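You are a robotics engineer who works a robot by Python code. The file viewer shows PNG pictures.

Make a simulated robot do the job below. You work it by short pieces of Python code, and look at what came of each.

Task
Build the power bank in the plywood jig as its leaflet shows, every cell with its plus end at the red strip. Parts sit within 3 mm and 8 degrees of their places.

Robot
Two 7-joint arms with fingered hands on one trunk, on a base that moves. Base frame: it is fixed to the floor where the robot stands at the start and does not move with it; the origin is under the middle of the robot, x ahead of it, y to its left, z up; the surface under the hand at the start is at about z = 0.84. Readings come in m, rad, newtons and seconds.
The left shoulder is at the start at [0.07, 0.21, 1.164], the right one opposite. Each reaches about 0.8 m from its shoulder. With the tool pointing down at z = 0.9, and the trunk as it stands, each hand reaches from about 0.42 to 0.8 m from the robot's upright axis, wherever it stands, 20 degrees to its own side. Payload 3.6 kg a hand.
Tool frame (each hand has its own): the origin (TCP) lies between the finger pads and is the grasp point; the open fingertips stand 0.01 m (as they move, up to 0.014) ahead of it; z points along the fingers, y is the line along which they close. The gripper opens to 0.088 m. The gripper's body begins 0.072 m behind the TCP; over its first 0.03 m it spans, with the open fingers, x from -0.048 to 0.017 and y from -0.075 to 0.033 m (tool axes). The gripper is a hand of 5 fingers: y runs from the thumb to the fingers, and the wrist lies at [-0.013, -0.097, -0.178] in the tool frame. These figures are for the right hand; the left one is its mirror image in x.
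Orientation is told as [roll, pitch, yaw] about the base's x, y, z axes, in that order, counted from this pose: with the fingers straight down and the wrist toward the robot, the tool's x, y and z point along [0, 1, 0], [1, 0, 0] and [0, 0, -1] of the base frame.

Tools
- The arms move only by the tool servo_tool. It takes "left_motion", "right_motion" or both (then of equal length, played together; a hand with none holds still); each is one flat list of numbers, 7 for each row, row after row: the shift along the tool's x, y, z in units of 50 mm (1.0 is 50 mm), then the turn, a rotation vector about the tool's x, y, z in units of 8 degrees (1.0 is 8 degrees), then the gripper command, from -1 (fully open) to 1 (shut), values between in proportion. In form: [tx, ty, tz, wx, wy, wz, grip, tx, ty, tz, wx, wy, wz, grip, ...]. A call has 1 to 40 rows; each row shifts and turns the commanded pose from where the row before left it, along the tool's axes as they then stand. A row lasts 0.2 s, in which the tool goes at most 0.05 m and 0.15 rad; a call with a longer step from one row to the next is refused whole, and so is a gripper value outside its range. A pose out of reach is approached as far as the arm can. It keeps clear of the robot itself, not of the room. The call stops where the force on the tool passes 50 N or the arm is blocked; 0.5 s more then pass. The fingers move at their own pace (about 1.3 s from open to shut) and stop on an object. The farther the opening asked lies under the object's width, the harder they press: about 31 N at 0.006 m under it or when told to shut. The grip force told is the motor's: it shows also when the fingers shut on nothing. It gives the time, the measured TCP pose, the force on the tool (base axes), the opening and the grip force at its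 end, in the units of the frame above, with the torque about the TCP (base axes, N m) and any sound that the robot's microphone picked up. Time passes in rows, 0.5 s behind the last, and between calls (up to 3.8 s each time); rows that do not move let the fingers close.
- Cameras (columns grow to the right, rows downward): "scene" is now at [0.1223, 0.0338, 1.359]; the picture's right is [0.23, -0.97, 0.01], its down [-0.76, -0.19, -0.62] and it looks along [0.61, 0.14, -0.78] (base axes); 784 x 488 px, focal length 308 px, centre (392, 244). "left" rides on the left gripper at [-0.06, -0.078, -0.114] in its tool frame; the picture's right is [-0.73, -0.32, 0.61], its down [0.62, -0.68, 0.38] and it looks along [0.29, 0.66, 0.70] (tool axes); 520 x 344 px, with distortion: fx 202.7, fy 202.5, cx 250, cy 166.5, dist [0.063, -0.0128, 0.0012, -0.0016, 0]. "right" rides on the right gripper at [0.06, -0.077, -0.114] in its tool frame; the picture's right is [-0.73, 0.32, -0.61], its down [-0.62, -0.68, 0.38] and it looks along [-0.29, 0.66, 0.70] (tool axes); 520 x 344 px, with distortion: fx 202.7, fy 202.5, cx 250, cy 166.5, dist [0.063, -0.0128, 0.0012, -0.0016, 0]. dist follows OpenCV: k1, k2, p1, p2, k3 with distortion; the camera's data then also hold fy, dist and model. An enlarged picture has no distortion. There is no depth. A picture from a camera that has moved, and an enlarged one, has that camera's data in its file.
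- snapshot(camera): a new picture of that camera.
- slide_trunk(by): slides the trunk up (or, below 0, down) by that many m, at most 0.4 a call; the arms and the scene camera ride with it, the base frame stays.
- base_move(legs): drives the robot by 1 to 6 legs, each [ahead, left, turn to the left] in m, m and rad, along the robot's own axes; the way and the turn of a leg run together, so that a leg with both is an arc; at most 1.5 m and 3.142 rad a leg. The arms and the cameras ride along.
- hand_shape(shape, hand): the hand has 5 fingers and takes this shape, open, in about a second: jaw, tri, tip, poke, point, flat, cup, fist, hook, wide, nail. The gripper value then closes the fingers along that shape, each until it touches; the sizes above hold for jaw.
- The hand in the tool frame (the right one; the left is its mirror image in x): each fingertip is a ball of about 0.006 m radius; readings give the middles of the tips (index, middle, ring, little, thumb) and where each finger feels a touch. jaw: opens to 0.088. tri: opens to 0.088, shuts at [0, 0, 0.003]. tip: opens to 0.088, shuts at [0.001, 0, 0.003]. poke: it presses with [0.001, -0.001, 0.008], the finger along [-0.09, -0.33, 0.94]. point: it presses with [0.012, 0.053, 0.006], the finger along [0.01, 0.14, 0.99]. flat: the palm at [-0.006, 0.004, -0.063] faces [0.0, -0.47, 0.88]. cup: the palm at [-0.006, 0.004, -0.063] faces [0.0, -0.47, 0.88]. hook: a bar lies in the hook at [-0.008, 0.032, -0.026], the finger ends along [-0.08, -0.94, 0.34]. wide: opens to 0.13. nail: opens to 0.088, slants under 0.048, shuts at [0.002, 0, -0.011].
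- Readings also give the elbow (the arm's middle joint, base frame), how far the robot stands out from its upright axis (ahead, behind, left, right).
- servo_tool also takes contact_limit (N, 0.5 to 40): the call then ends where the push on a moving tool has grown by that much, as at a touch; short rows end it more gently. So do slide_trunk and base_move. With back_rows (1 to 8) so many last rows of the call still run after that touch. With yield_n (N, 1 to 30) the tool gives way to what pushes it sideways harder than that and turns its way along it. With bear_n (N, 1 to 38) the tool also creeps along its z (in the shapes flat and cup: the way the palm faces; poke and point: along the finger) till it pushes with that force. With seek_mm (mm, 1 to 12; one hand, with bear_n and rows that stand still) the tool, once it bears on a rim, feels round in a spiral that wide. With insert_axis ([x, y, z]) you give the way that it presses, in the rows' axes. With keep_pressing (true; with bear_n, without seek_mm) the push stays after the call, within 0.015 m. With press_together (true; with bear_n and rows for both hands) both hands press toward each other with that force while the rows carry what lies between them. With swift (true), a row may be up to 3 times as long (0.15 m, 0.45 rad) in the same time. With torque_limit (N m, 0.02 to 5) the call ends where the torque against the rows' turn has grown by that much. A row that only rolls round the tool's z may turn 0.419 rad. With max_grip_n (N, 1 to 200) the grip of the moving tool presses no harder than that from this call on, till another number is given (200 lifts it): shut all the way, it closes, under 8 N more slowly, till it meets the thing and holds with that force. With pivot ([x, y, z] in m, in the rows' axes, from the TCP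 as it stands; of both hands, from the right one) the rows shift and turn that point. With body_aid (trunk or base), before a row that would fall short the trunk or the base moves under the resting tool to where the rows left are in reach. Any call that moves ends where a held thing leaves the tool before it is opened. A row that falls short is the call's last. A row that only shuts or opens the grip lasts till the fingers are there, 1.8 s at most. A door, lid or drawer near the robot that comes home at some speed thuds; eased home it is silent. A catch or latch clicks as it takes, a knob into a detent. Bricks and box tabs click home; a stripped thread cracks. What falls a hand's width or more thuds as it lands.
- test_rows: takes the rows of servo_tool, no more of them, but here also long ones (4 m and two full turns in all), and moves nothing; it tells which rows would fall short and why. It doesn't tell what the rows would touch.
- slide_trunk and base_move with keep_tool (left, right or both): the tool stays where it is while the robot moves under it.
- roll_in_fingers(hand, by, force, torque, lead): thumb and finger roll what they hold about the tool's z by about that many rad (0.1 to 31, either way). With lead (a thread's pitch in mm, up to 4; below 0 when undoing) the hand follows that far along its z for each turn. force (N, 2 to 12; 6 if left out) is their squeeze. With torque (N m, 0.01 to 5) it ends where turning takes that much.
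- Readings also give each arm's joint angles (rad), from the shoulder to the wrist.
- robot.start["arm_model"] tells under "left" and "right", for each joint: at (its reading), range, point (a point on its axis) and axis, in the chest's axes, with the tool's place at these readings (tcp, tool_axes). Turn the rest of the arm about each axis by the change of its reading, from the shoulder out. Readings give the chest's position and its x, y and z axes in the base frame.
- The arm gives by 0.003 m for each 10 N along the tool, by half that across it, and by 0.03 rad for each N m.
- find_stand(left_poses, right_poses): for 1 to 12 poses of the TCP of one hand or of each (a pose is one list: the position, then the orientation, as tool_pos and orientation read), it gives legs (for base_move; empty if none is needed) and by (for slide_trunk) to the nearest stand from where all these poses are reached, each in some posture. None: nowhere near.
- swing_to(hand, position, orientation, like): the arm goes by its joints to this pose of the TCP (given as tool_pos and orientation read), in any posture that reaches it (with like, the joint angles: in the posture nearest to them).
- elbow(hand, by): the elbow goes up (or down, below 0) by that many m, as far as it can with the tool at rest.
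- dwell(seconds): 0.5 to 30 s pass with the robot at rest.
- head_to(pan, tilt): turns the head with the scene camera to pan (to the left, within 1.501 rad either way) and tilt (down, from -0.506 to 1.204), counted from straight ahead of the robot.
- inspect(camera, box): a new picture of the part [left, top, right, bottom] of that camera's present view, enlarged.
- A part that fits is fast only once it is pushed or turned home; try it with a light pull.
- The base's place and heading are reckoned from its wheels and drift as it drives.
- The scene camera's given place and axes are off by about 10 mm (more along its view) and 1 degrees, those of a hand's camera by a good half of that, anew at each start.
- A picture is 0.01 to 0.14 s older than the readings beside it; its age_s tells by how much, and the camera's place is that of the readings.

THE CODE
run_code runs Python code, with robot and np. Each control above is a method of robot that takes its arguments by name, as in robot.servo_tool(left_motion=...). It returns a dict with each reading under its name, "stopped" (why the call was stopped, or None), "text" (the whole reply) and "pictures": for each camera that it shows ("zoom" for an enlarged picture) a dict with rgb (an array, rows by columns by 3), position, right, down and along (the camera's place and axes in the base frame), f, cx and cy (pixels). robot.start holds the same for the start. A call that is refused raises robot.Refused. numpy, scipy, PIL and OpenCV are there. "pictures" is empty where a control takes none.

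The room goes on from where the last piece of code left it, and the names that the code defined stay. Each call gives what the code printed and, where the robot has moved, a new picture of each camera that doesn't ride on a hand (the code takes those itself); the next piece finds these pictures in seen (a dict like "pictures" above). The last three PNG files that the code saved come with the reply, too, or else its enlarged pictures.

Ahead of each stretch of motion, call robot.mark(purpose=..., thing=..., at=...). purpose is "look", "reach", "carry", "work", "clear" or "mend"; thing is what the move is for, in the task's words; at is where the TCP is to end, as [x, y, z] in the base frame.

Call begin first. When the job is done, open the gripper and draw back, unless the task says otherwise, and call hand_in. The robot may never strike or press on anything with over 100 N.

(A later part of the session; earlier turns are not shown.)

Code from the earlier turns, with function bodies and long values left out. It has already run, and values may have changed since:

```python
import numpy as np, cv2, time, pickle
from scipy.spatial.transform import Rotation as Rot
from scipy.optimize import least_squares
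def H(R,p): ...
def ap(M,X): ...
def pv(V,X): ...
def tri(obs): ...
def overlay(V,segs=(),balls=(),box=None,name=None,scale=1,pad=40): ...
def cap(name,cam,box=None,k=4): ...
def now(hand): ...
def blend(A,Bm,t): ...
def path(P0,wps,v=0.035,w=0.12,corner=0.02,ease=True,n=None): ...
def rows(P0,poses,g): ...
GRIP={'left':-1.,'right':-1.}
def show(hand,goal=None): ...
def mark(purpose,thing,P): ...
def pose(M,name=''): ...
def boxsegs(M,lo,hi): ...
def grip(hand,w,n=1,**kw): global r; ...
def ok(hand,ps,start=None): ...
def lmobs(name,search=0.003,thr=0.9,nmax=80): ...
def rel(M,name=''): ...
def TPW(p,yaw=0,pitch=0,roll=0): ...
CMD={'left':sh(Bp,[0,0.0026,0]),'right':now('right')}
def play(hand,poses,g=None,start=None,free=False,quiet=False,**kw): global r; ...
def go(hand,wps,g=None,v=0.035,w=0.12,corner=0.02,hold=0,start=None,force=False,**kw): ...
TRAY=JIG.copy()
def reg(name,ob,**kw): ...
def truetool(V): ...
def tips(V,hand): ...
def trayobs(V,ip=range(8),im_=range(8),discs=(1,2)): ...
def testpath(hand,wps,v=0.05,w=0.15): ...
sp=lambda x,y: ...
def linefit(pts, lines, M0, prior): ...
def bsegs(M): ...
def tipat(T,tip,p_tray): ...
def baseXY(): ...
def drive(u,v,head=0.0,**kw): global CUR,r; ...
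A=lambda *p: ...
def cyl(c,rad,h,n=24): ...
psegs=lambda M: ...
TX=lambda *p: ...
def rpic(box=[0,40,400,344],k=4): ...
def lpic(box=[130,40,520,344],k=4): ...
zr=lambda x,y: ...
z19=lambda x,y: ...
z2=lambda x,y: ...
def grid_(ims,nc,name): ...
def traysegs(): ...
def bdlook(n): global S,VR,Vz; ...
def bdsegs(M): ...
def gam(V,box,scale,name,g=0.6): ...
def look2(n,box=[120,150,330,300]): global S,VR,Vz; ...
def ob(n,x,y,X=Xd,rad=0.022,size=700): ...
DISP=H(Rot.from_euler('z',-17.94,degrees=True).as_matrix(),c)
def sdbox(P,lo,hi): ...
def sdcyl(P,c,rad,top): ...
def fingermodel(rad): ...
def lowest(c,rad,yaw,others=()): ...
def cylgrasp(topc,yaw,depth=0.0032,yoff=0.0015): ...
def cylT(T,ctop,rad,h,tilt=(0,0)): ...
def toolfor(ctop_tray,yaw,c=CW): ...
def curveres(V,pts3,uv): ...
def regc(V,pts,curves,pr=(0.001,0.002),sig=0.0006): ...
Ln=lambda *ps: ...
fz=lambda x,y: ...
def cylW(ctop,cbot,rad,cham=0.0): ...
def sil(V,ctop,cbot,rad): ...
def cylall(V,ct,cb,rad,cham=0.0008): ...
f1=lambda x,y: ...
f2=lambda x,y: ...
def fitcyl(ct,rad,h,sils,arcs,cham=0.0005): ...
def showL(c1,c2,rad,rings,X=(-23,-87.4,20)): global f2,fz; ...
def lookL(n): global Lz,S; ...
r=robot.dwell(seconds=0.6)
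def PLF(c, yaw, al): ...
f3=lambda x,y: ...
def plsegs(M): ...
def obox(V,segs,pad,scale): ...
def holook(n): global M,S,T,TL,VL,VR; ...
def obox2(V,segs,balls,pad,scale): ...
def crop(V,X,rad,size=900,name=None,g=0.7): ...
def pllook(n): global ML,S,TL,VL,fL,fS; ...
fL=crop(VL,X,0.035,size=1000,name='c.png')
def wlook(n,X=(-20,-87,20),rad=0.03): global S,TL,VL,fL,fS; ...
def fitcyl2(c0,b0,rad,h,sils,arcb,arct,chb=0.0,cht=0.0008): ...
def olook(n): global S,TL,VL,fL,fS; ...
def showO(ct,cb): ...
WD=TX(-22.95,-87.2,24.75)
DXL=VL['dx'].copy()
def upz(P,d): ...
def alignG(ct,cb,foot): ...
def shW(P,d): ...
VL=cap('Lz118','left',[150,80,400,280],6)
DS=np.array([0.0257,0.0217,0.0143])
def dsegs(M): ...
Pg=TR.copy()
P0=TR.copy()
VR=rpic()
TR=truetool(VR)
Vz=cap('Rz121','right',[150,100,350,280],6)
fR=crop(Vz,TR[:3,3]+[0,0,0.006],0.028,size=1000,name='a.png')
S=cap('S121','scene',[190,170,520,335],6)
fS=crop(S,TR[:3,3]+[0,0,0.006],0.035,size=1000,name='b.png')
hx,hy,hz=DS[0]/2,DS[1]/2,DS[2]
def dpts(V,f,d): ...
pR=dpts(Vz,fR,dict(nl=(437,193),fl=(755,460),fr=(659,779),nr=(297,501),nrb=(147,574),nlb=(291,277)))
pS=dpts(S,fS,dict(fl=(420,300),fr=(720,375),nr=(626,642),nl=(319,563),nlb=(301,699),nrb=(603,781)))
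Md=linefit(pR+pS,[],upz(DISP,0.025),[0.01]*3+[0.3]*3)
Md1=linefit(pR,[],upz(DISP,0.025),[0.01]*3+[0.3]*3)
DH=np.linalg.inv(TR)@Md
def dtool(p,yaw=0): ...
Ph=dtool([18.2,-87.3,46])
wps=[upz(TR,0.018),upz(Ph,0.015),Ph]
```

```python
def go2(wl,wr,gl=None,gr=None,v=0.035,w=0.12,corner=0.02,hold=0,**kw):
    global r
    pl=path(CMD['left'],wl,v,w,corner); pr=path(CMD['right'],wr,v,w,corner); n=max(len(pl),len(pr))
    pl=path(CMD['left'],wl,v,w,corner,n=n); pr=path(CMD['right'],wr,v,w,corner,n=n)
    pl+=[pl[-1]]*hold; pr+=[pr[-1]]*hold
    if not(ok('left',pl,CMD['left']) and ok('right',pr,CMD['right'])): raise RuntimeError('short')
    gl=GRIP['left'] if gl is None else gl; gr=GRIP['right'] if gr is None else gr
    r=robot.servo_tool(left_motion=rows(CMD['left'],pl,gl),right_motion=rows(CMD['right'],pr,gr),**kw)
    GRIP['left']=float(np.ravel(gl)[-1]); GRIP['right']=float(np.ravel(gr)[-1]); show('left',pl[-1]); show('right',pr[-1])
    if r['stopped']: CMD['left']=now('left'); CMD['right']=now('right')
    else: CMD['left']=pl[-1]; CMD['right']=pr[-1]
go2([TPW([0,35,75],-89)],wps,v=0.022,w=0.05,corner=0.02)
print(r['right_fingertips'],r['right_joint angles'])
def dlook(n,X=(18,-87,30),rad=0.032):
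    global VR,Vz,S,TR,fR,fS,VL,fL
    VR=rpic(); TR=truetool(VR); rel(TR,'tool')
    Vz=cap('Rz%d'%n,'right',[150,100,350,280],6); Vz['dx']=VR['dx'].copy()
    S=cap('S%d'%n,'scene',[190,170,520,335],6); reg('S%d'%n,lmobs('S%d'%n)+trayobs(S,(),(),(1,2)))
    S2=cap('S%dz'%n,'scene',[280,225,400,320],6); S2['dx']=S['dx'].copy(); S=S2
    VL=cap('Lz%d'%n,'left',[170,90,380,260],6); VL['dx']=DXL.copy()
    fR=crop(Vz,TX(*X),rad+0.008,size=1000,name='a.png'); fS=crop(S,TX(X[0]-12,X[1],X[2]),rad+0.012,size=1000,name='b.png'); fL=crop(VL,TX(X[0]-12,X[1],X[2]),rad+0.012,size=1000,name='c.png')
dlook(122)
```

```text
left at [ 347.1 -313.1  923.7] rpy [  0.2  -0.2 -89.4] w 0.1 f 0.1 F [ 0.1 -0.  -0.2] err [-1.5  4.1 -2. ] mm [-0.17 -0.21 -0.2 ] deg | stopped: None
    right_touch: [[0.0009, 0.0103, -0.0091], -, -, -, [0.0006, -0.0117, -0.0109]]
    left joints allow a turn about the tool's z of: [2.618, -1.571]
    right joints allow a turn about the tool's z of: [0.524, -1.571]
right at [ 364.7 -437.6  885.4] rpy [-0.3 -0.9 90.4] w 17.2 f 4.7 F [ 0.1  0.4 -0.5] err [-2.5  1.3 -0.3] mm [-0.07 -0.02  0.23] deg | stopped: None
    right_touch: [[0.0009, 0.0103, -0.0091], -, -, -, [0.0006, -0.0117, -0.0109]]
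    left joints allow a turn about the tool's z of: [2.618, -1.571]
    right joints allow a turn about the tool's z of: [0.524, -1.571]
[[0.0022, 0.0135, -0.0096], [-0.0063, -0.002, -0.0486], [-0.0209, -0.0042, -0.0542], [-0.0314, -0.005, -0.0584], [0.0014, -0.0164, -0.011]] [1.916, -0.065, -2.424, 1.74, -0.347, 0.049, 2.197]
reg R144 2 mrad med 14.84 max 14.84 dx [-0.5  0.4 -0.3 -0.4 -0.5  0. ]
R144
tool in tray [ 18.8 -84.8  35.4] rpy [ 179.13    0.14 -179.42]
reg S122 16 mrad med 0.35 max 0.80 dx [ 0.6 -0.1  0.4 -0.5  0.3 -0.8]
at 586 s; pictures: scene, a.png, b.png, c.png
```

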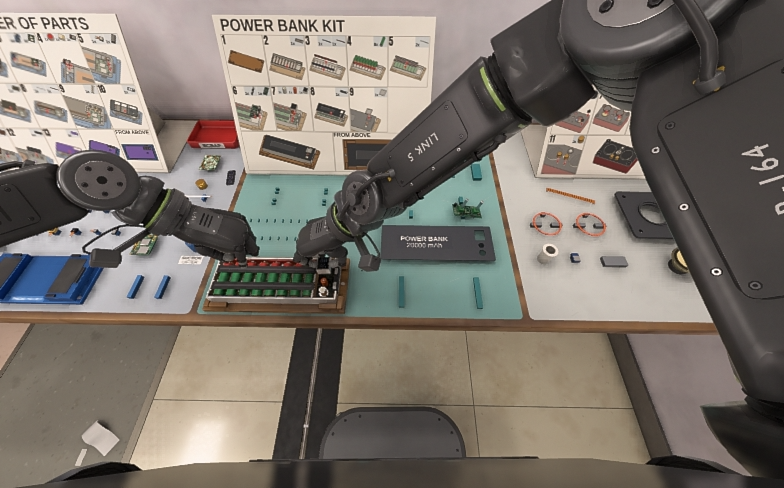

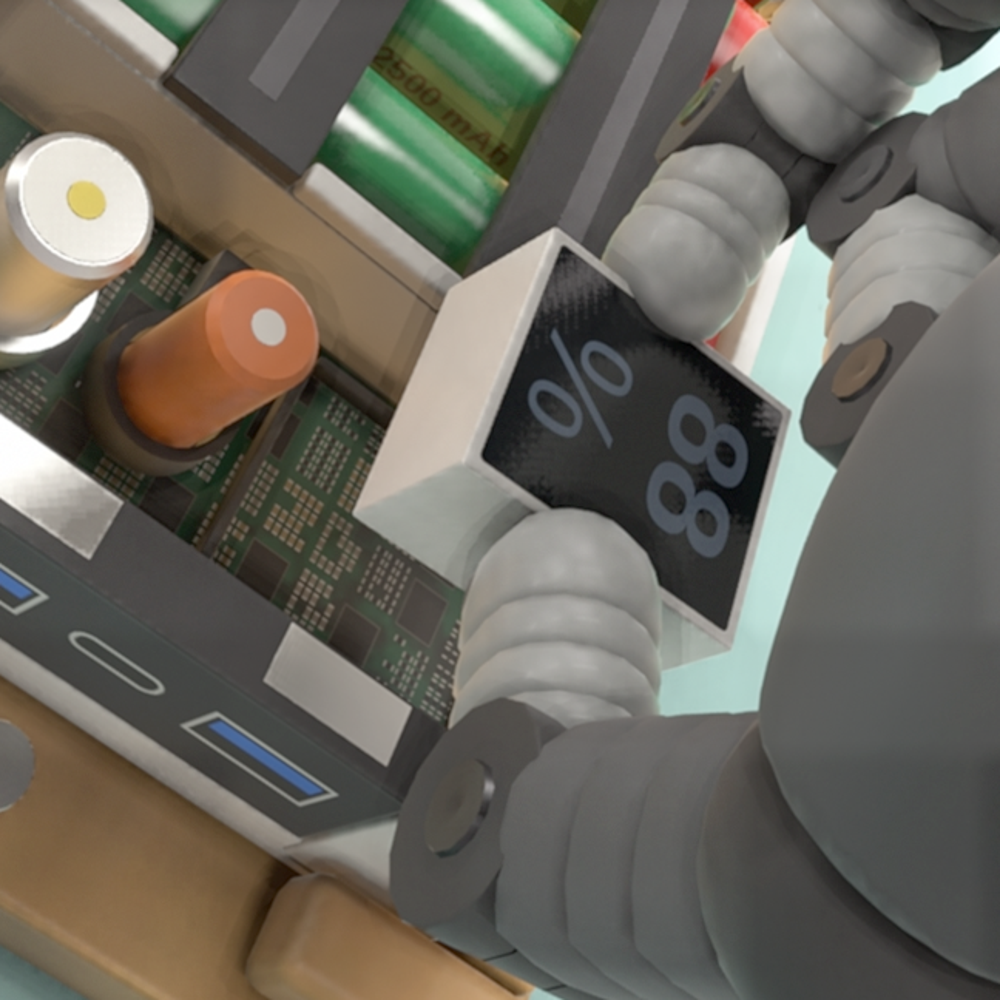

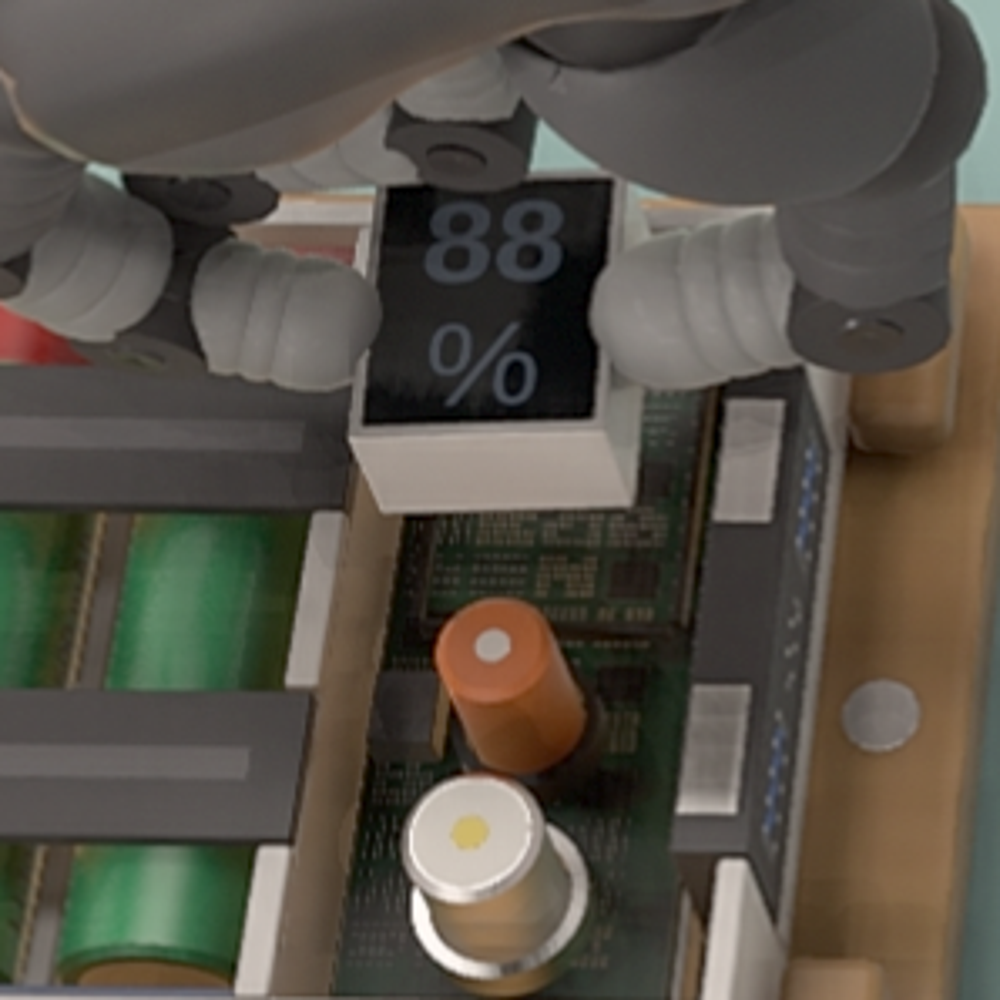

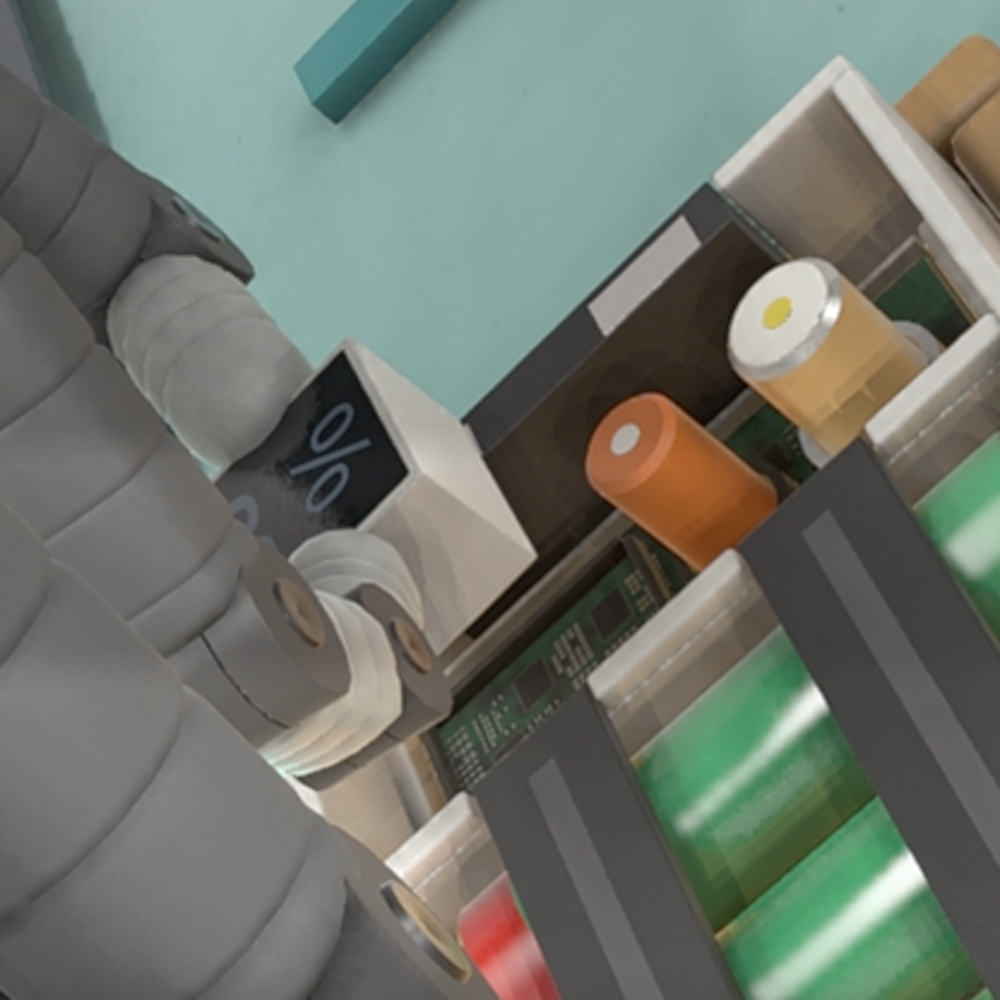

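```python
def bundle(obs,free,fixed={},pr=(0.0015,0.003),sig=0.0005):
    # obs: name -> list of (V,uv)
    names=[k for k in obs if k not in fixed]
    X0={}
    for k in names:
        o=tri(obs[k]); X0[k]=o[0] if isinstance(o,tuple) else o
    d0=[V['dx'].copy() for V in free]
    def f(x):
        for i,V in enumerate(free): V['dx']=x[6*i:6*i+6]
        P=dict(fixed); P.update({k:x[6*len(free)+3*j:6*len(free)+3*j+3] for j,k in enumerate(names)})
        e=[(pv(V,P[k])-uv)/(V['K'][0,0]*sig) for k in obs for V,uv in obs[k]]
        return np.concatenate(e+[(x[6*i:6*i+6]-d0[i])/np.array([pr[0]]*3+[pr[1]]*3) for i in range(len(free))])
    x0=np.concatenate(d0+[X0[k] for k in names])
    s=least_squares(f,x0,x_scale=1e-3,loss='soft_l1'); f(s.x)
    n=len(s.fun)-6*len(free); print('bundle rms %.2f max %.2f'%(np.sqrt(np.mean(s.fun[:n]**2)),np.abs(s.fun[:n]).max()),[np.round(V['dx']*1000,1).tolist() for V in free])
    out={k:s.x[6*len(free)+3*j:6*len(free)+3*j+3] for j,k in enumerate(names)}
    for k in out: print('  ',k,np.round(ap(np.linalg.inv(TRAY),out[k])*1000,1))
    out.update(fixed); return out
ob={'WD':[(Vz,fR(86,200)),(S,fS(470,832)),(VL,fL(778,313))],'OD':[(Vz,fR(267,327)),(S,fS(492,645)),(VL,fL(625,438))],
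'u1fl':[(Vz,fR(125,503)),(S,fS(693,685)),(VL,fL(607,336))],'u1fr':[(Vz,fR(90,559)),(S,fS(751,686)),(VL,fL(588,304))],
'u1nl':[(S,fS(678,812)),(VL,fL(701,244))],'u1nr':[(S,fS(737,814)),(VL,fL(683,215))],
'u2nl':[(Vz,fR(291,622)),(S,fS(715,520))],'u2nr':[(Vz,fR(263,681)),(S,fS(773,522))],'u2fl':[(Vz,fR(412,708)),(S,fS(726,399))],'u2fr':[(Vz,fR(388,766)),(S,fS(785,400))],
'nl':[(Vz,fR(555,228)),(S,fS(349,436)),(VL,fL(421,475))],'nr':[(Vz,fR(466,463)),(S,fS(603,428)),(VL,fL(347,338))],'fr':[(Vz,fR(731,648)),(S,fS(622,172))],
'nlb':[(Vz,fR(449,287)),(S,fS(381,513)),(VL,fL(538,557))],'nrb':[(Vz,fR(354,513)),(S,fS(633,508)),(VL,fL(462,421))]}
LMB=bundle(ob,[Vz,S,VL],{'WD':WD})
pR=dpts(Vz,fR,dict(nl=(555,228),fl=(791,412),fr=(731,648),nr=(466,463),nrb=(354,513),nlb=(449,287)))
pS=dpts(S,fS,dict(nl=(349,436),nr=(603,428),fr=(622,172),nlb=(381,513),nrb=(633,508)))
pL=dpts(VL,fL,dict(nr=(347,338),nl=(421,475),nlb=(538,557),nrb=(462,421)))
Md=linefit(pR+pS+pL,[],TR@DH,[0.01]*3+[0.3]*3); rel(Md,'display')
SO=TRAY@H(np.eye(3),np.array([0.018,-0.0874,0.009])); sg=boxsegs(SO,[-0.0129,-0.0112,-0.0026],[0.0129,0.0112,0])
def ovg(V,segs,name,scale,pad=25,g=0.55):
    V2=dict(V); V2['img']=np.clip((V['img']/255.)**g*255,0,255).astype(np.uint8); overlay(V2,segs=segs,scale=scale,name=name,pad=pad)
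ovg(Vz,sg,'a.png',4); ovg(S,sg,'b.png',8); ovg(VL,sg,'c.png',5)
```

```text
bundle rms 0.39 max 1.45 [[-2.1, 1.2, -1.3, -1.3, -0.8, 2.0], [0.7, -0.2, 0.1, -0.8, 0.3, -0.4], [-0.4, -0.5, 1.0, -0.9, -3.1, -0.9]]
   OD [ -6.  -87.3  26.1]
   u1fl [  -7.8 -104.3   22.8]
   u1fr [  -8.  -109.4   23.1]
   u1nl [ -19.9 -104.5   22.8]
   u1nr [ -19.9 -109.6   22.7]
   u2nl [   7.8 -104.6   23.2]
   u2nr [   7.7 -109.7   23.5]
   u2fl [  20.6 -103.8   21.6]
   u2fr [  20.  -109.4   23. ]
   nl [  4.3 -77.2  45.5]
   nr [  5.5 -98.8  45.6]
   fr [ 31.3 -97.1  45. ]
   nlb [  4.1 -77.1  31.3]
   nrb [  5.3 -98.7  31.2]
fit rms 0.40 max 1.21
display in tray [ 17.7 -87.3  45.4] rpy [0.1  0.74 3.06]
at 586 s; pictures: a.png, b.png, c.png
```

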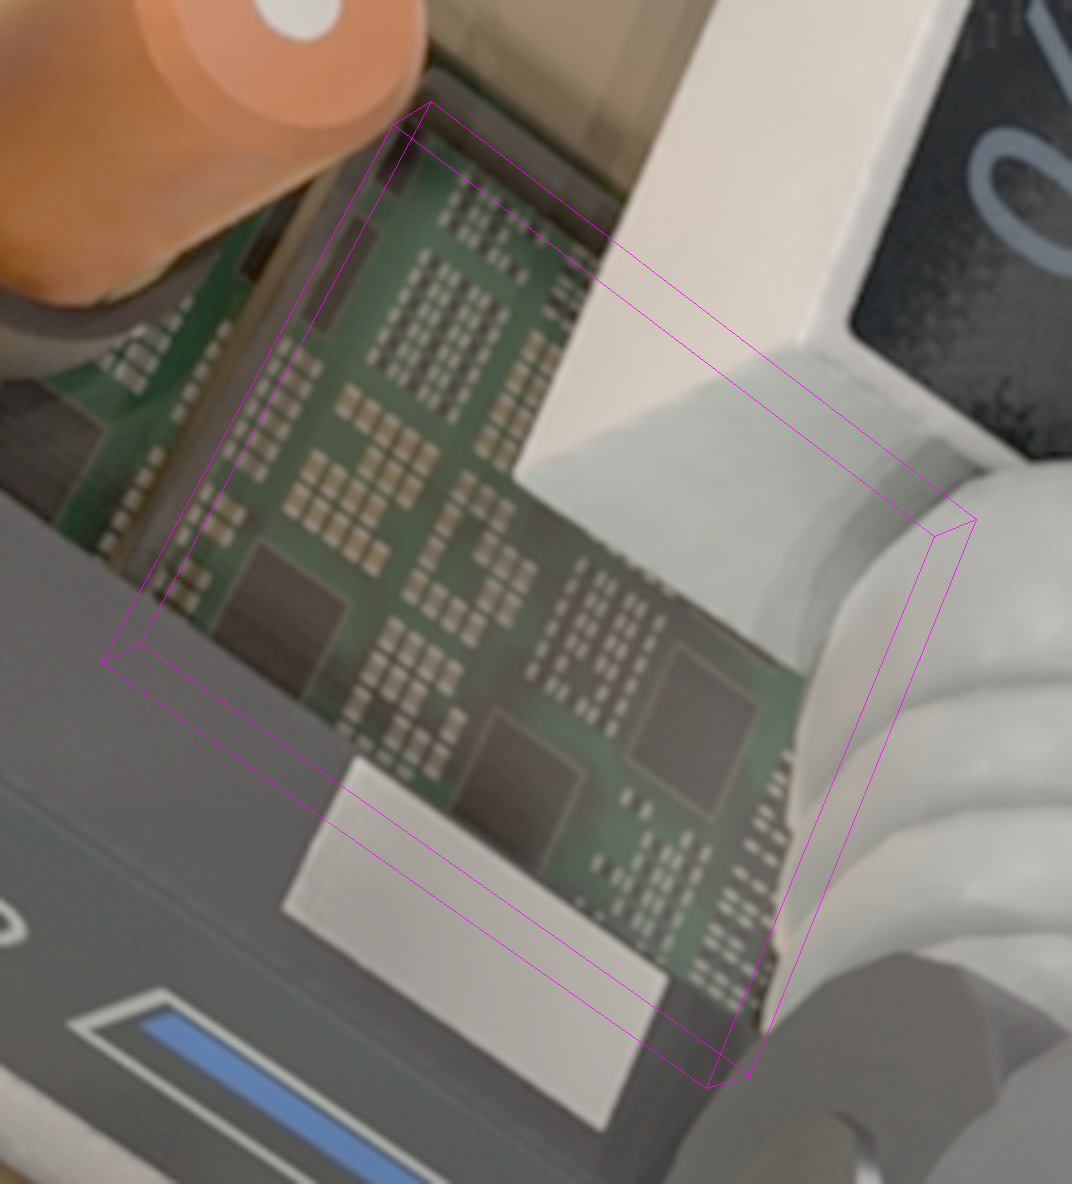

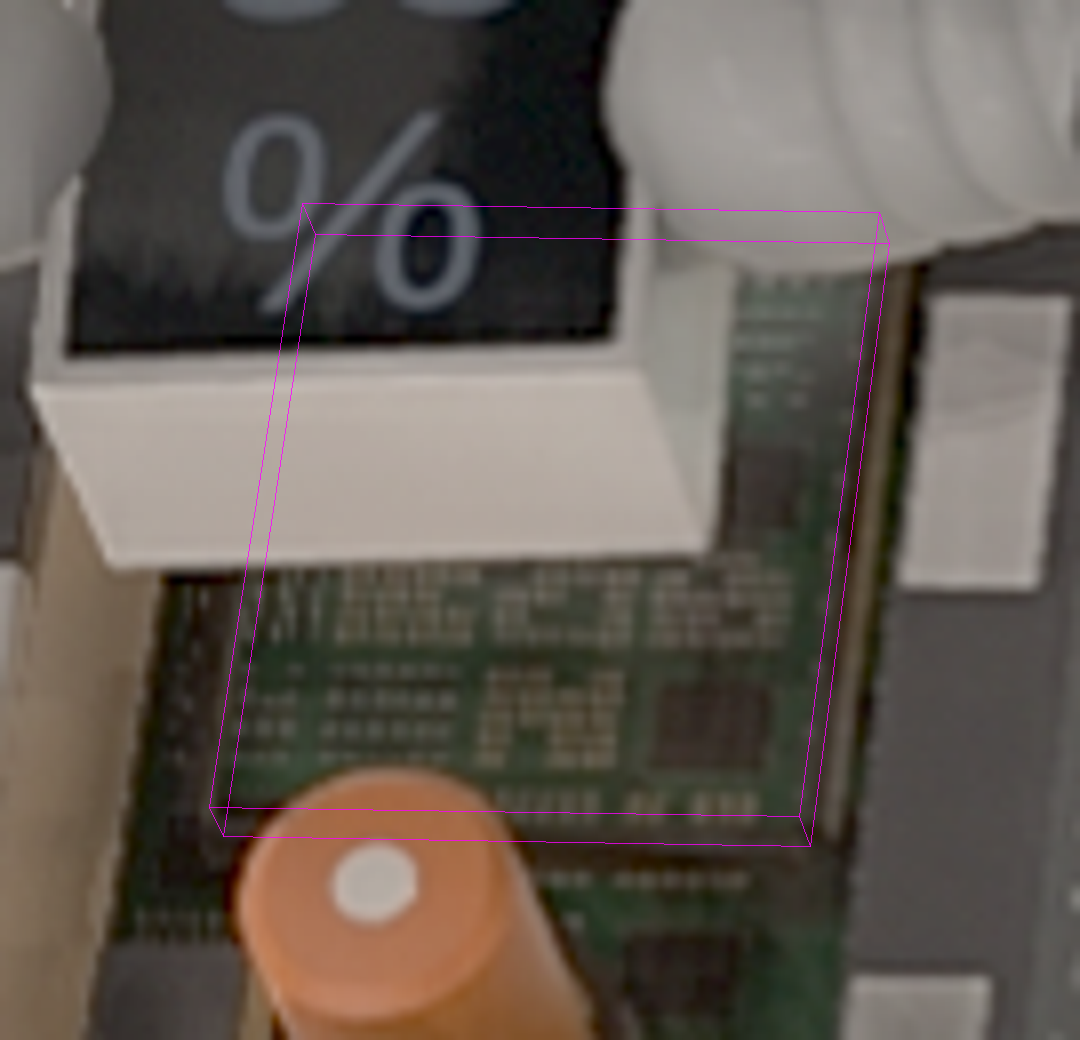

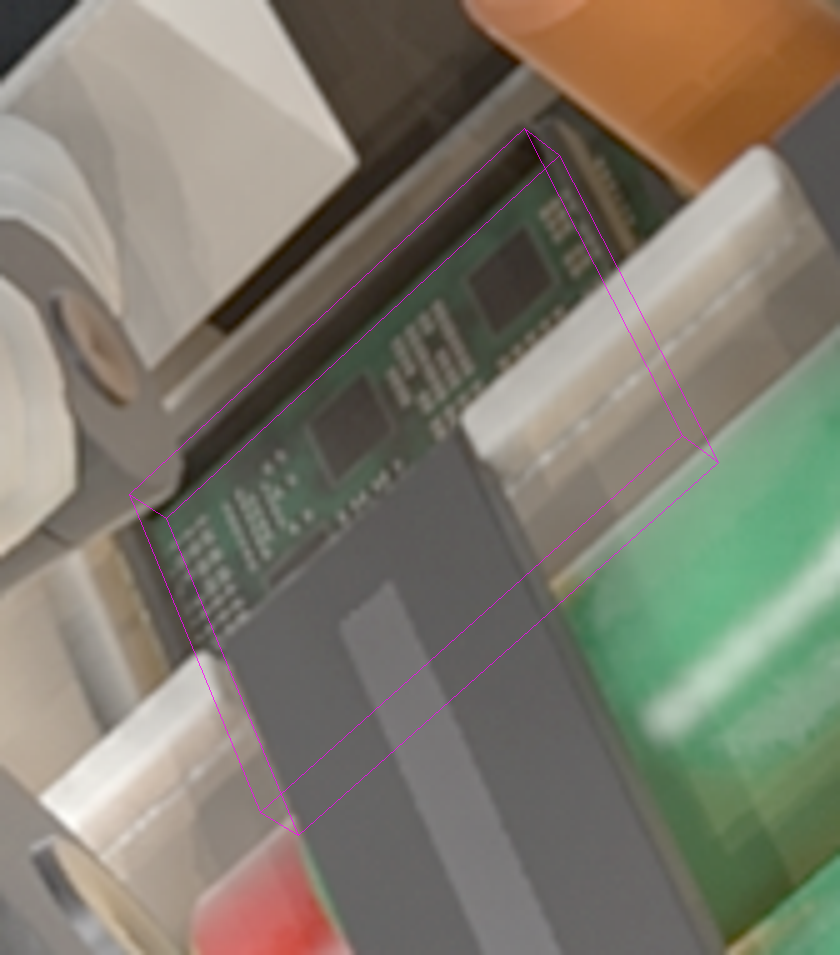

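```python
SOC=np.array([17.8,-87.2])
def dgoal(Md,p):
    G=TRAY@H(np.eye(3),np.array(p)/1000)@np.linalg.inv(Md); return G@CMD['right']
P1=dgoal(Md,[*SOC,39]); P2=dgoal(Md,[*SOC,32.5])
go('right',[P1,P2],v=0.003,w=0.02,corner=0.002,contact_limit=3)
print(r['right_fingertips'])
dlook(123,(18,-87,22))
```

```text
right at [ 365.  -437.1  872.6] rpy [-0.8 -0.7 87.5] w 16.9 f 5.0 F [-0.5 -0.6 -0.8] err [-2.5  1.8 -0.2] mm [-0.22  0.16  0.29] deg | stopped: None
    right_touch: [[0.0017, 0.0097, -0.0097], -, -, -, [0.0023, -0.0117, -0.011]]
    right joints allow a turn about the tool's z of: [0.524, -1.745]
[[0.0022, 0.0135, -0.0096], [-0.0063, -0.002, -0.0486], [-0.0209, -0.0042, -0.0542], [-0.0314, -0.005, -0.0584], [0.003, -0.0173, -0.0106]]
reg R145 4 mrad med 0.07 max 0.12 dx [-0.4  1.1 -1.2 -0.3  0.8  0.6]
R145
tool in tray [ 18.  -86.2  22.1] rpy [179.17   1.01 177.54]
reg S123 19 mrad med 0.30 max 0.90 dx [ 0.6 -0.1  0.4 -0.7  0.  -0.7]
at 587 s; pictures: scene, a.png, b.png, c.png
```

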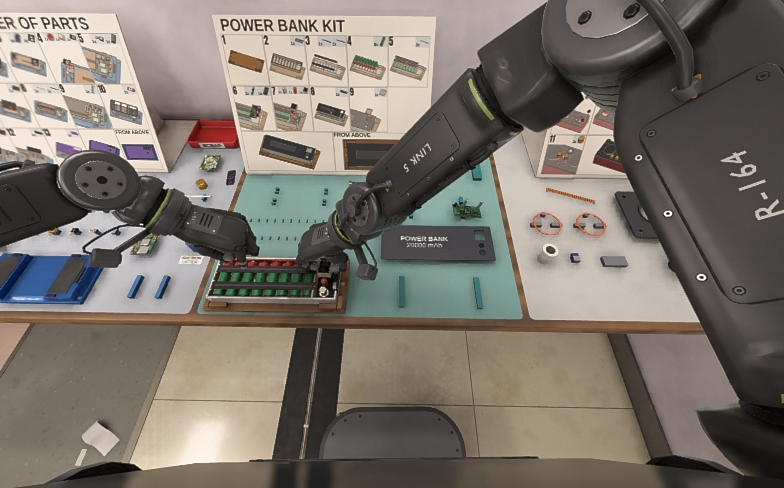

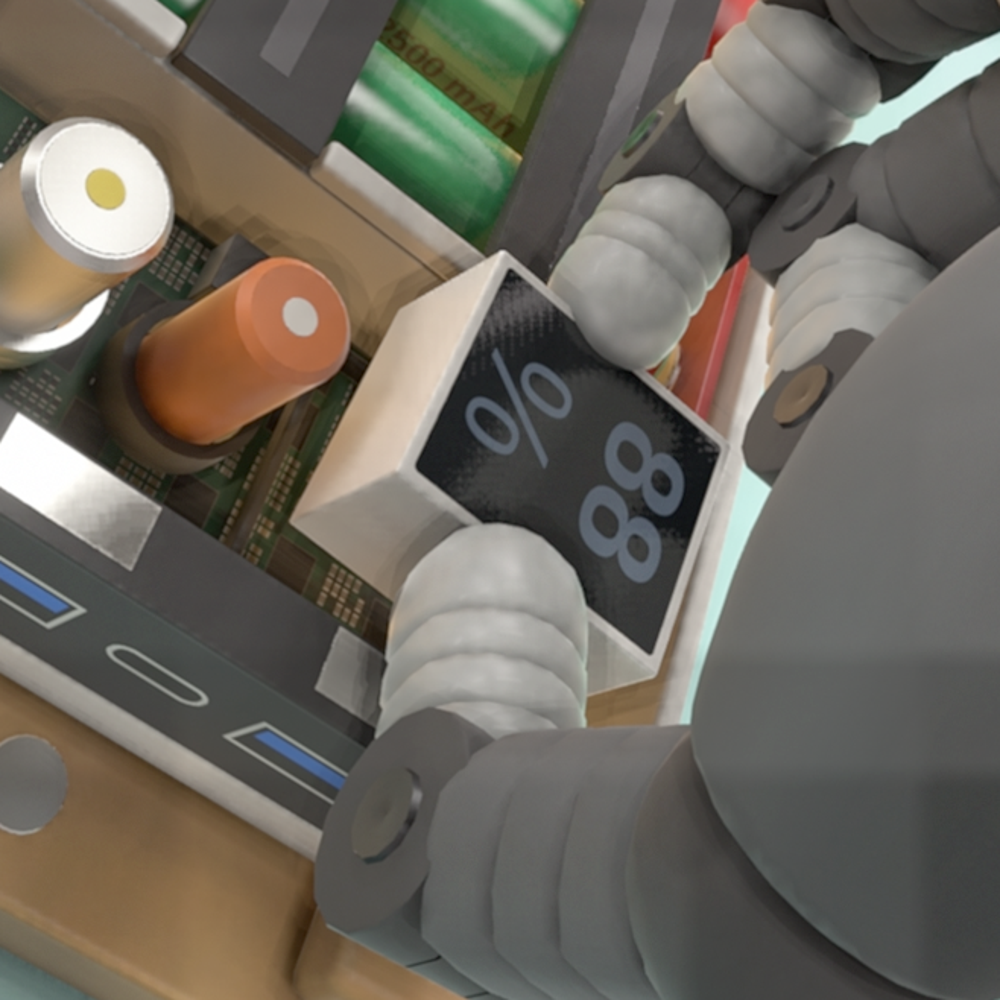

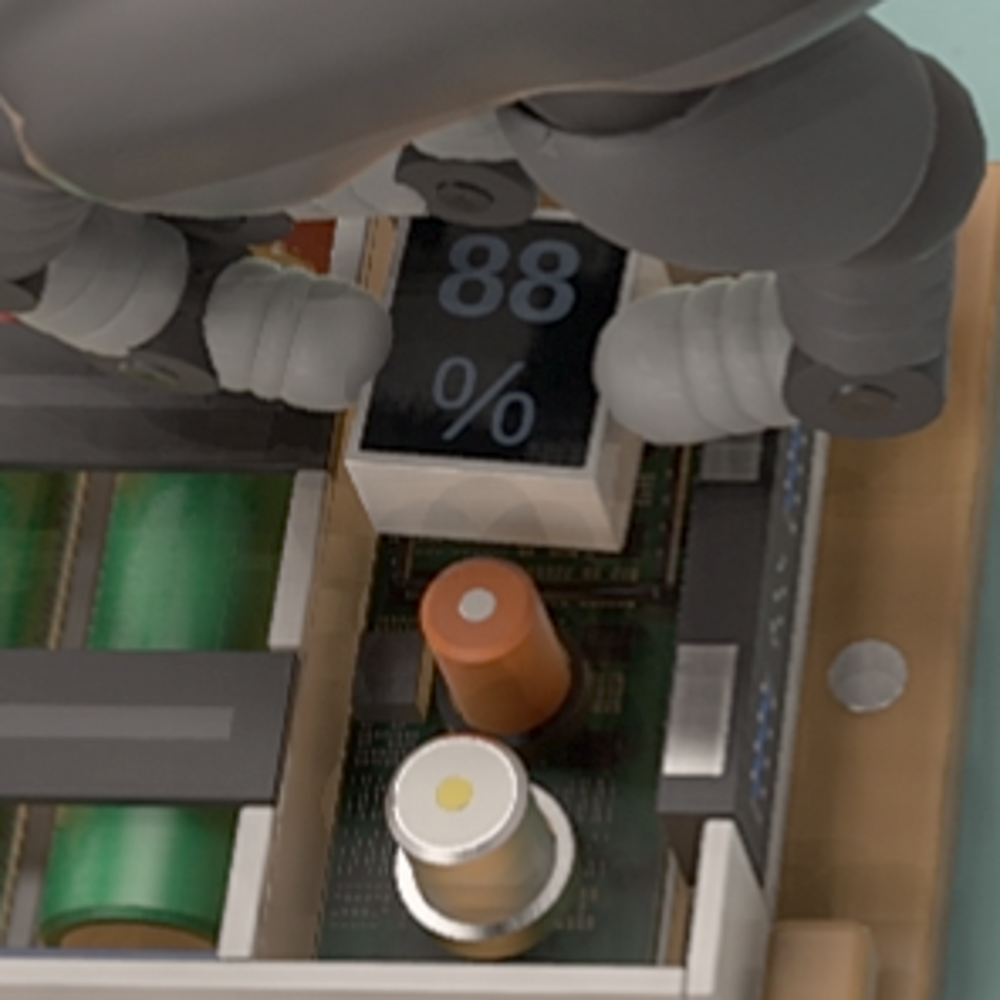

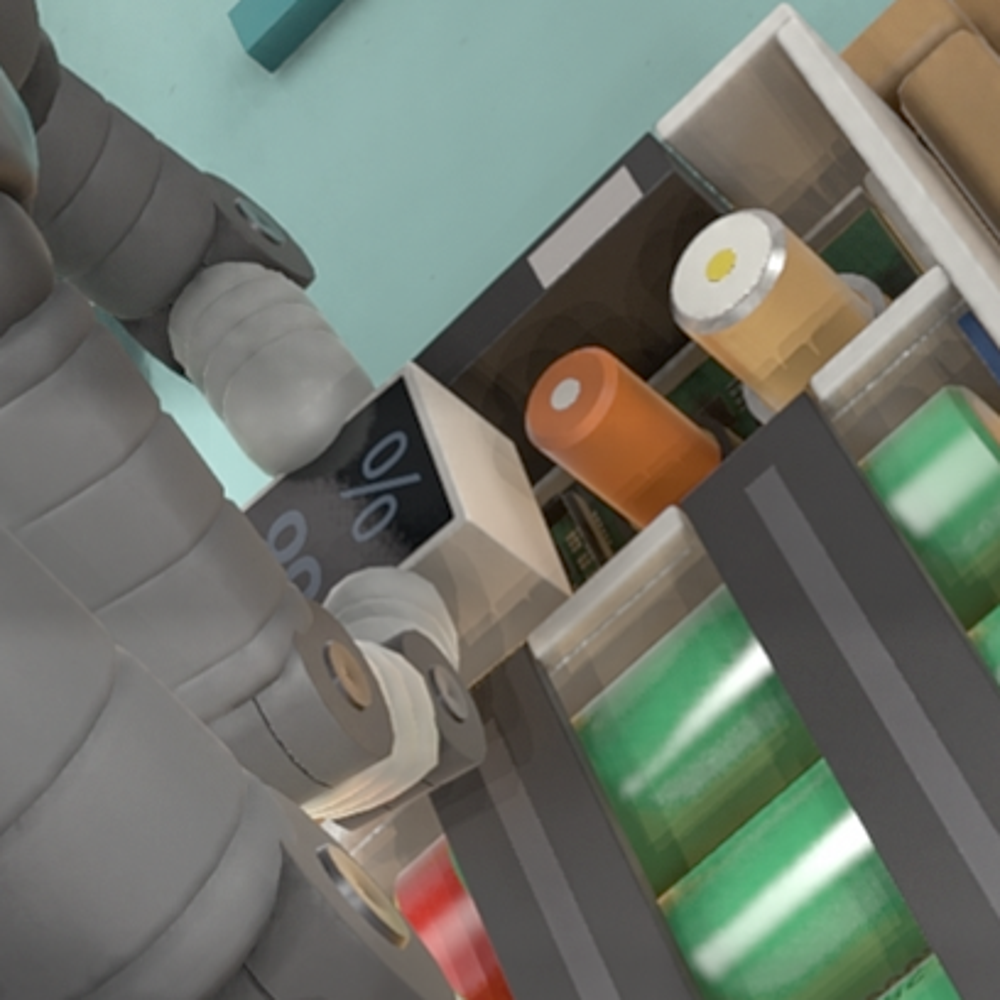

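```python
def regL(V,d,f): regc(V,[(LMB[k],f(*v)) for k,v in d.items()],[],pr=(0.002,0.003),sig=0.0005)
regL(Vz,dict(WD=(105,189),OD=(300,316),u1fl=(162,509),u1fr=(133,571),u1nl=(18,411),u2nl=(340,626),u2nr=(315,689)),fR)
regL(S,dict(WD=(454,793),OD=(477,604),u1fl=(679,645),u1fr=(737,646),u1nl=(664,772),u1nr=(723,774)),fS)
regL(VL,dict(WD=(721,265),OD=(565,393),u1nr=(625,166),u1nl=(642,195),u1fr=(527,259),u1fl=(545,289)),fL)
pR=dpts(Vz,fR,dict(nl=(501,250),fl=(731,443),fr=(655,676),nr=(399,472),nrb=(290,522),nlb=(398,309)))
pS=dpts(S,fS,dict(nl=(346,461),nr=(596,477),nlb=(377,533),nrb=(622,552)))
pL=dpts(VL,fL,dict(nr=(412,362),nl=(467,520),nlb=(571,595),nrb=(514,441)))
Md=linefit(pR+pS+pL,[],TR@DH,[0.01]*3+[0.3]*3); rel(Md,'display')
TR=truetool(Vz); rel(TR,'tool'); print(np.round(ap(np.linalg.inv(TRAY),tips(Vz,'right'))*1000,1)[[0,4]])
```

```text
regc [-0.6  1.1 -1.1 -0.9  0.1  1.8] res [ 0.9 -0.8 -0.5  0.7  1.5 -0.8 -0.7 -1.3 -0.6  2.8 -0.6 -0.1  0.6  0.7]
regc [ 0.4  0.3  0.1 -0.2  0.5 -0.4] res [-0.1  0.1  0.3  0.5 -0.1 -0.4 -0.1 -0.3 -0.   0.2  0.1 -0.1]
regc [-0.8 -0.2  0.7  0.3 -0.9 -0.3] res [-0.   0.2  0.4 -0.2 -0.7 -0.   0.1  0.3  0.1 -1.7 -0.1  0.6]
fit rms 0.52 max 1.55
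display in tray [ 16.5 -87.2  32.8] rpy [ 0.68 -0.34 -3.24]
tool in tray [ 17.8 -86.3  21.9] rpy [179.2    0.94 177.49]
[[  16.   -72.8   31.6]
 [  13.8 -103.5   32.2]]
at 587 s; pictures: none, as the robot has not moved
```

```python
G=TRAY@H(Rot.from_euler('z',-1.2,degrees=True).as_matrix(),np.array([17.7,-87.1,31.2])/1000)@np.linalg.inv(Md)
P1=G@CMD['right']
play('right',[blend(CMD['right'],P1,t) for t in (0.3,0.7,1.0)],contact_limit=3)
print(r['right_fingertips'])
dlook(124,(18,-87,22))
```

```text
right at [ 366.  -436.9  871.6] rpy [-0.8 -0.1 89.4] w 16.9 f 4.6 F [ 0.4 -0.  -0.8] err [-2.6  1.9  0.3] mm [-0.19 -0.2   0.2 ] deg | stopped: None
    right_touch: [[0.0003, 0.0105, -0.0088], -, -, -, [0.0015, -0.0119, -0.0113]]
    right joints allow a turn about the tool's z of: [0.698, -1.571]
[[0.0022, 0.0135, -0.0096], [-0.0063, -0.002, -0.0486], [-0.0209, -0.0042, -0.0542], [-0.0314, -0.005, -0.0584], [0.0027, -0.0165, -0.0109]]
reg R146 2 mrad med 13.05 max 13.05 dx [-0.3  0.7 -0.3 -0.6 -0.3 -0.1]
R146
tool in tray [ 19.2 -84.9  21.9] rpy [179.89   0.78 179.6 ]
reg S124 17 mrad med 0.32 max 0.80 dx [ 0.6 -0.1  0.4 -0.5  0.2 -0.8]
at 588 s; pictures: scene, a.png, b.png, c.png
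```

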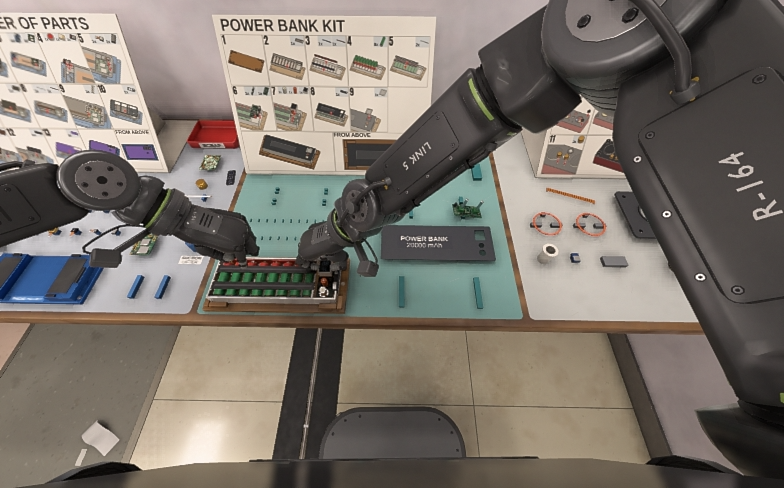

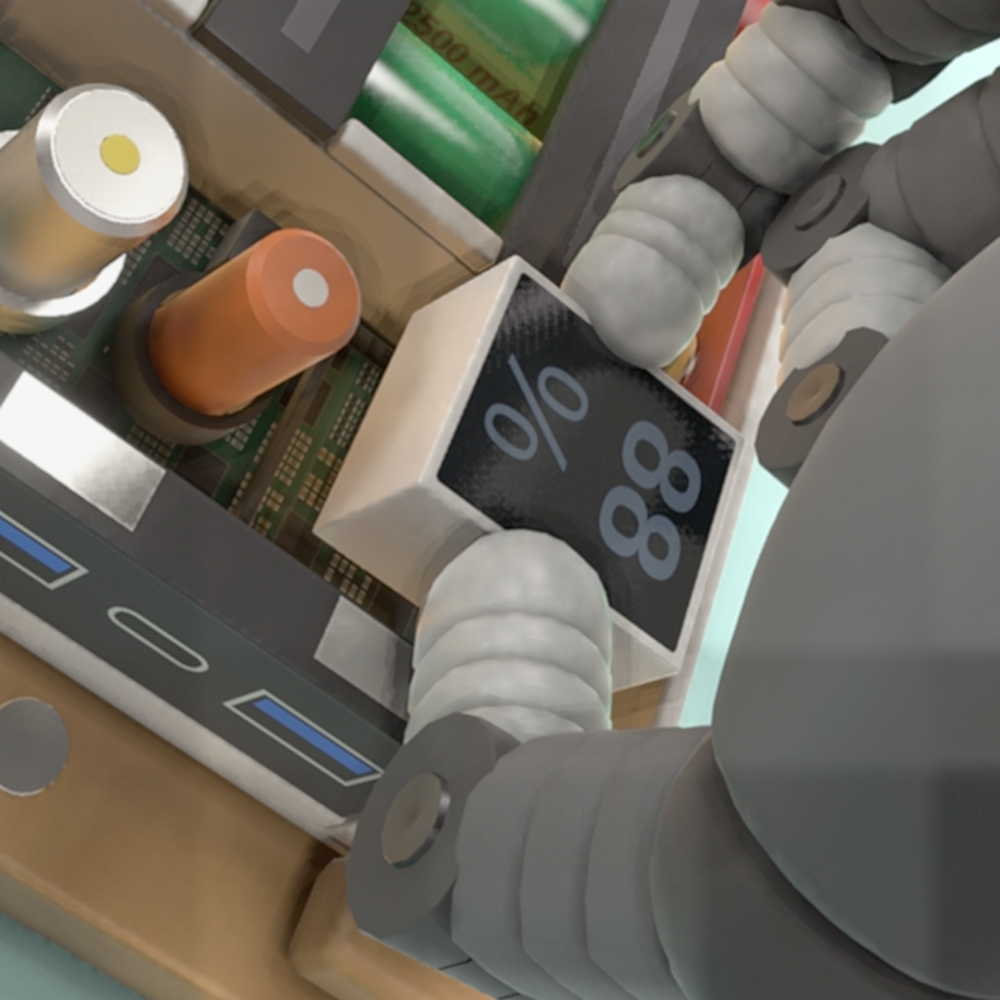

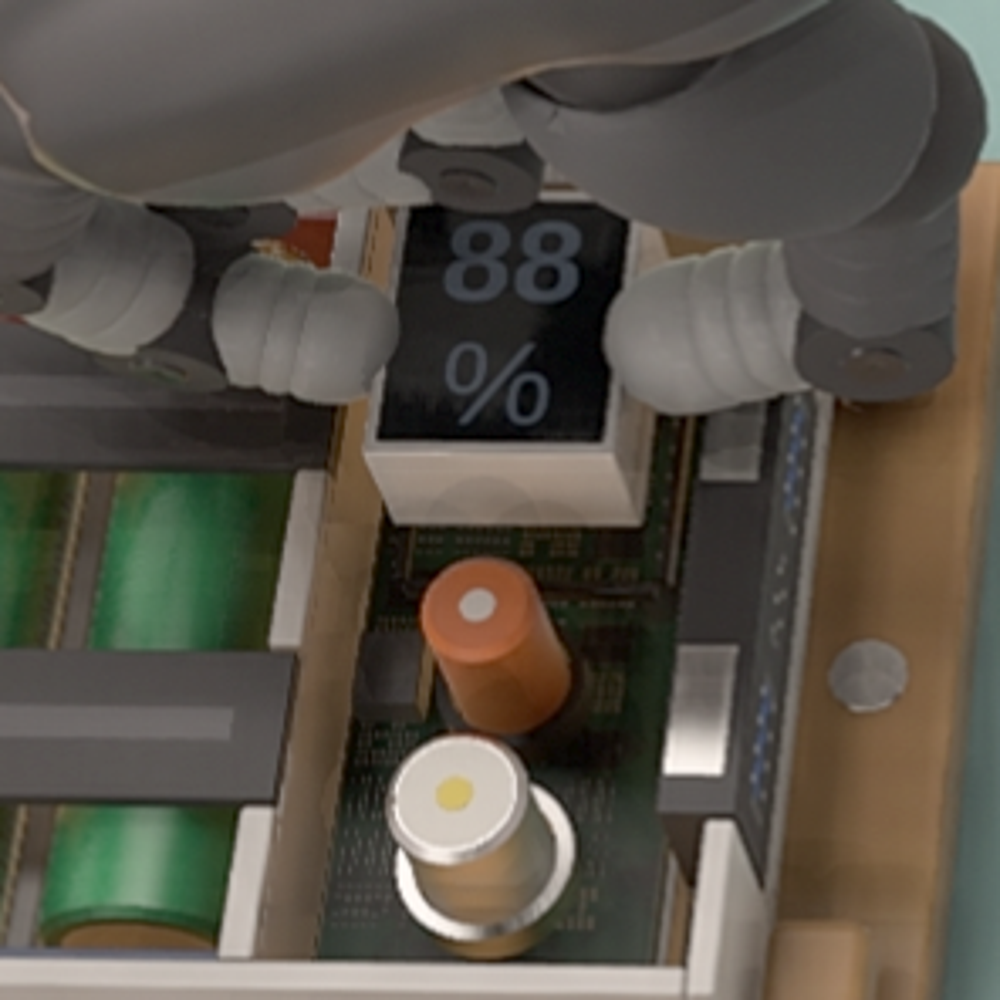

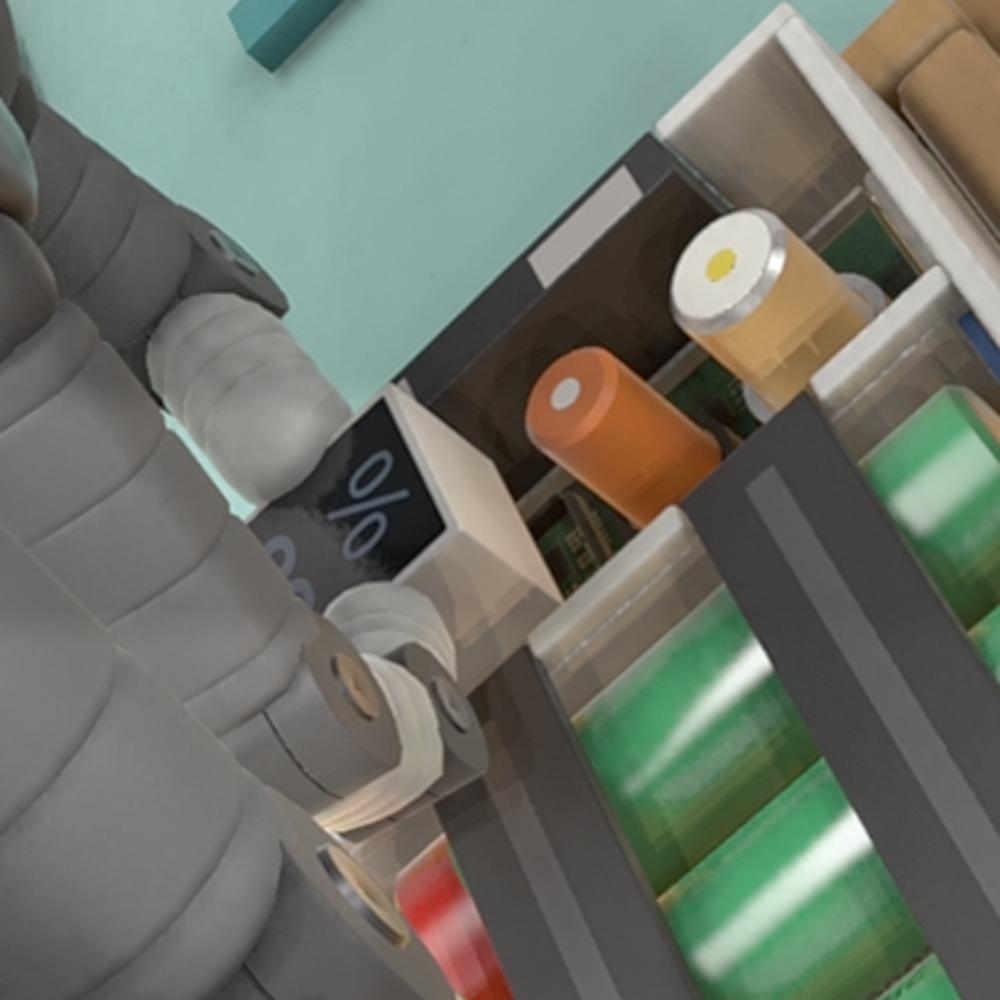

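```python
regL(Vz,dict(WD=(120,154),OD=(310,287),u1fl=(165,470),u1fr=(133,531),u1nl=(24,370),u2nl=(342,595),u2nr=(314,656)),fR)
regL(S,dict(WD=(454,793),OD=(477,604),u1fl=(679,645),u1fr=(737,646),u1nl=(664,772),u1nr=(723,774)),fS)
regL(VL,dict(WD=(721,265),OD=(565,393),u1nr=(625,166),u1nl=(642,195),u1fr=(527,259),u1fl=(545,289)),fL)
pR=dpts(Vz,fR,dict(nl=(515,254),fl=(747,438),fr=(679,673),nr=(421,484),nrb=(313,531),nlb=(413,313)))
pS=dpts(S,fS,dict(nl=(364,451),nr=(613,452),nlb=(393,524),nrb=(642,526)))
pL=dpts(VL,fL,dict(nr=(391,381),nl=(456,530),nlb=(561,603),nrb=(495,460)))
Md=linefit(pR+pS+pL,[],TR@DH,[0.01]*3+[0.3]*3); rel(Md,'display')
TR=truetool(Vz); rel(TR,'tool'); print(np.round(ap(np.linalg.inv(TRAY),tips(Vz,'right'))*1000,1)[[0,4]])
```

```text
regc [-1.2  2.4 -0.6 -0.4 -0.4  4. ] res [ 0.3 -0.9 -0.  -0.   2.1  0.6  0.2 -1.7 -0.3  0.8 -1.8 -0.1 -0.3  0.6]
regc [ 0.5  0.2  0.1 -0.2  0.6 -0.4] res [-0.1  0.1  0.3  0.4 -0.1 -0.4 -0.1 -0.3 -0.   0.2  0.1 -0.1]
regc [-0.9 -0.2  0.7  0.3 -0.9 -0.3] res [-0.1  0.2  0.4 -0.2 -0.7 -0.   0.1  0.4  0.2 -1.7 -0.1  0.6]
fit rms 0.59 max 1.72
display in tray [ 18.8 -87.6  31.8] rpy [ 0.41 -0.19  0.79]
tool in tray [ 19.5 -86.5  20.8] rpy [179.81   0.61 179.44]
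[[  17.3  -73.    30.4]
 [  16.5 -103.    31.6]]
at 588 s; pictures: none, as the robot has not moved
```

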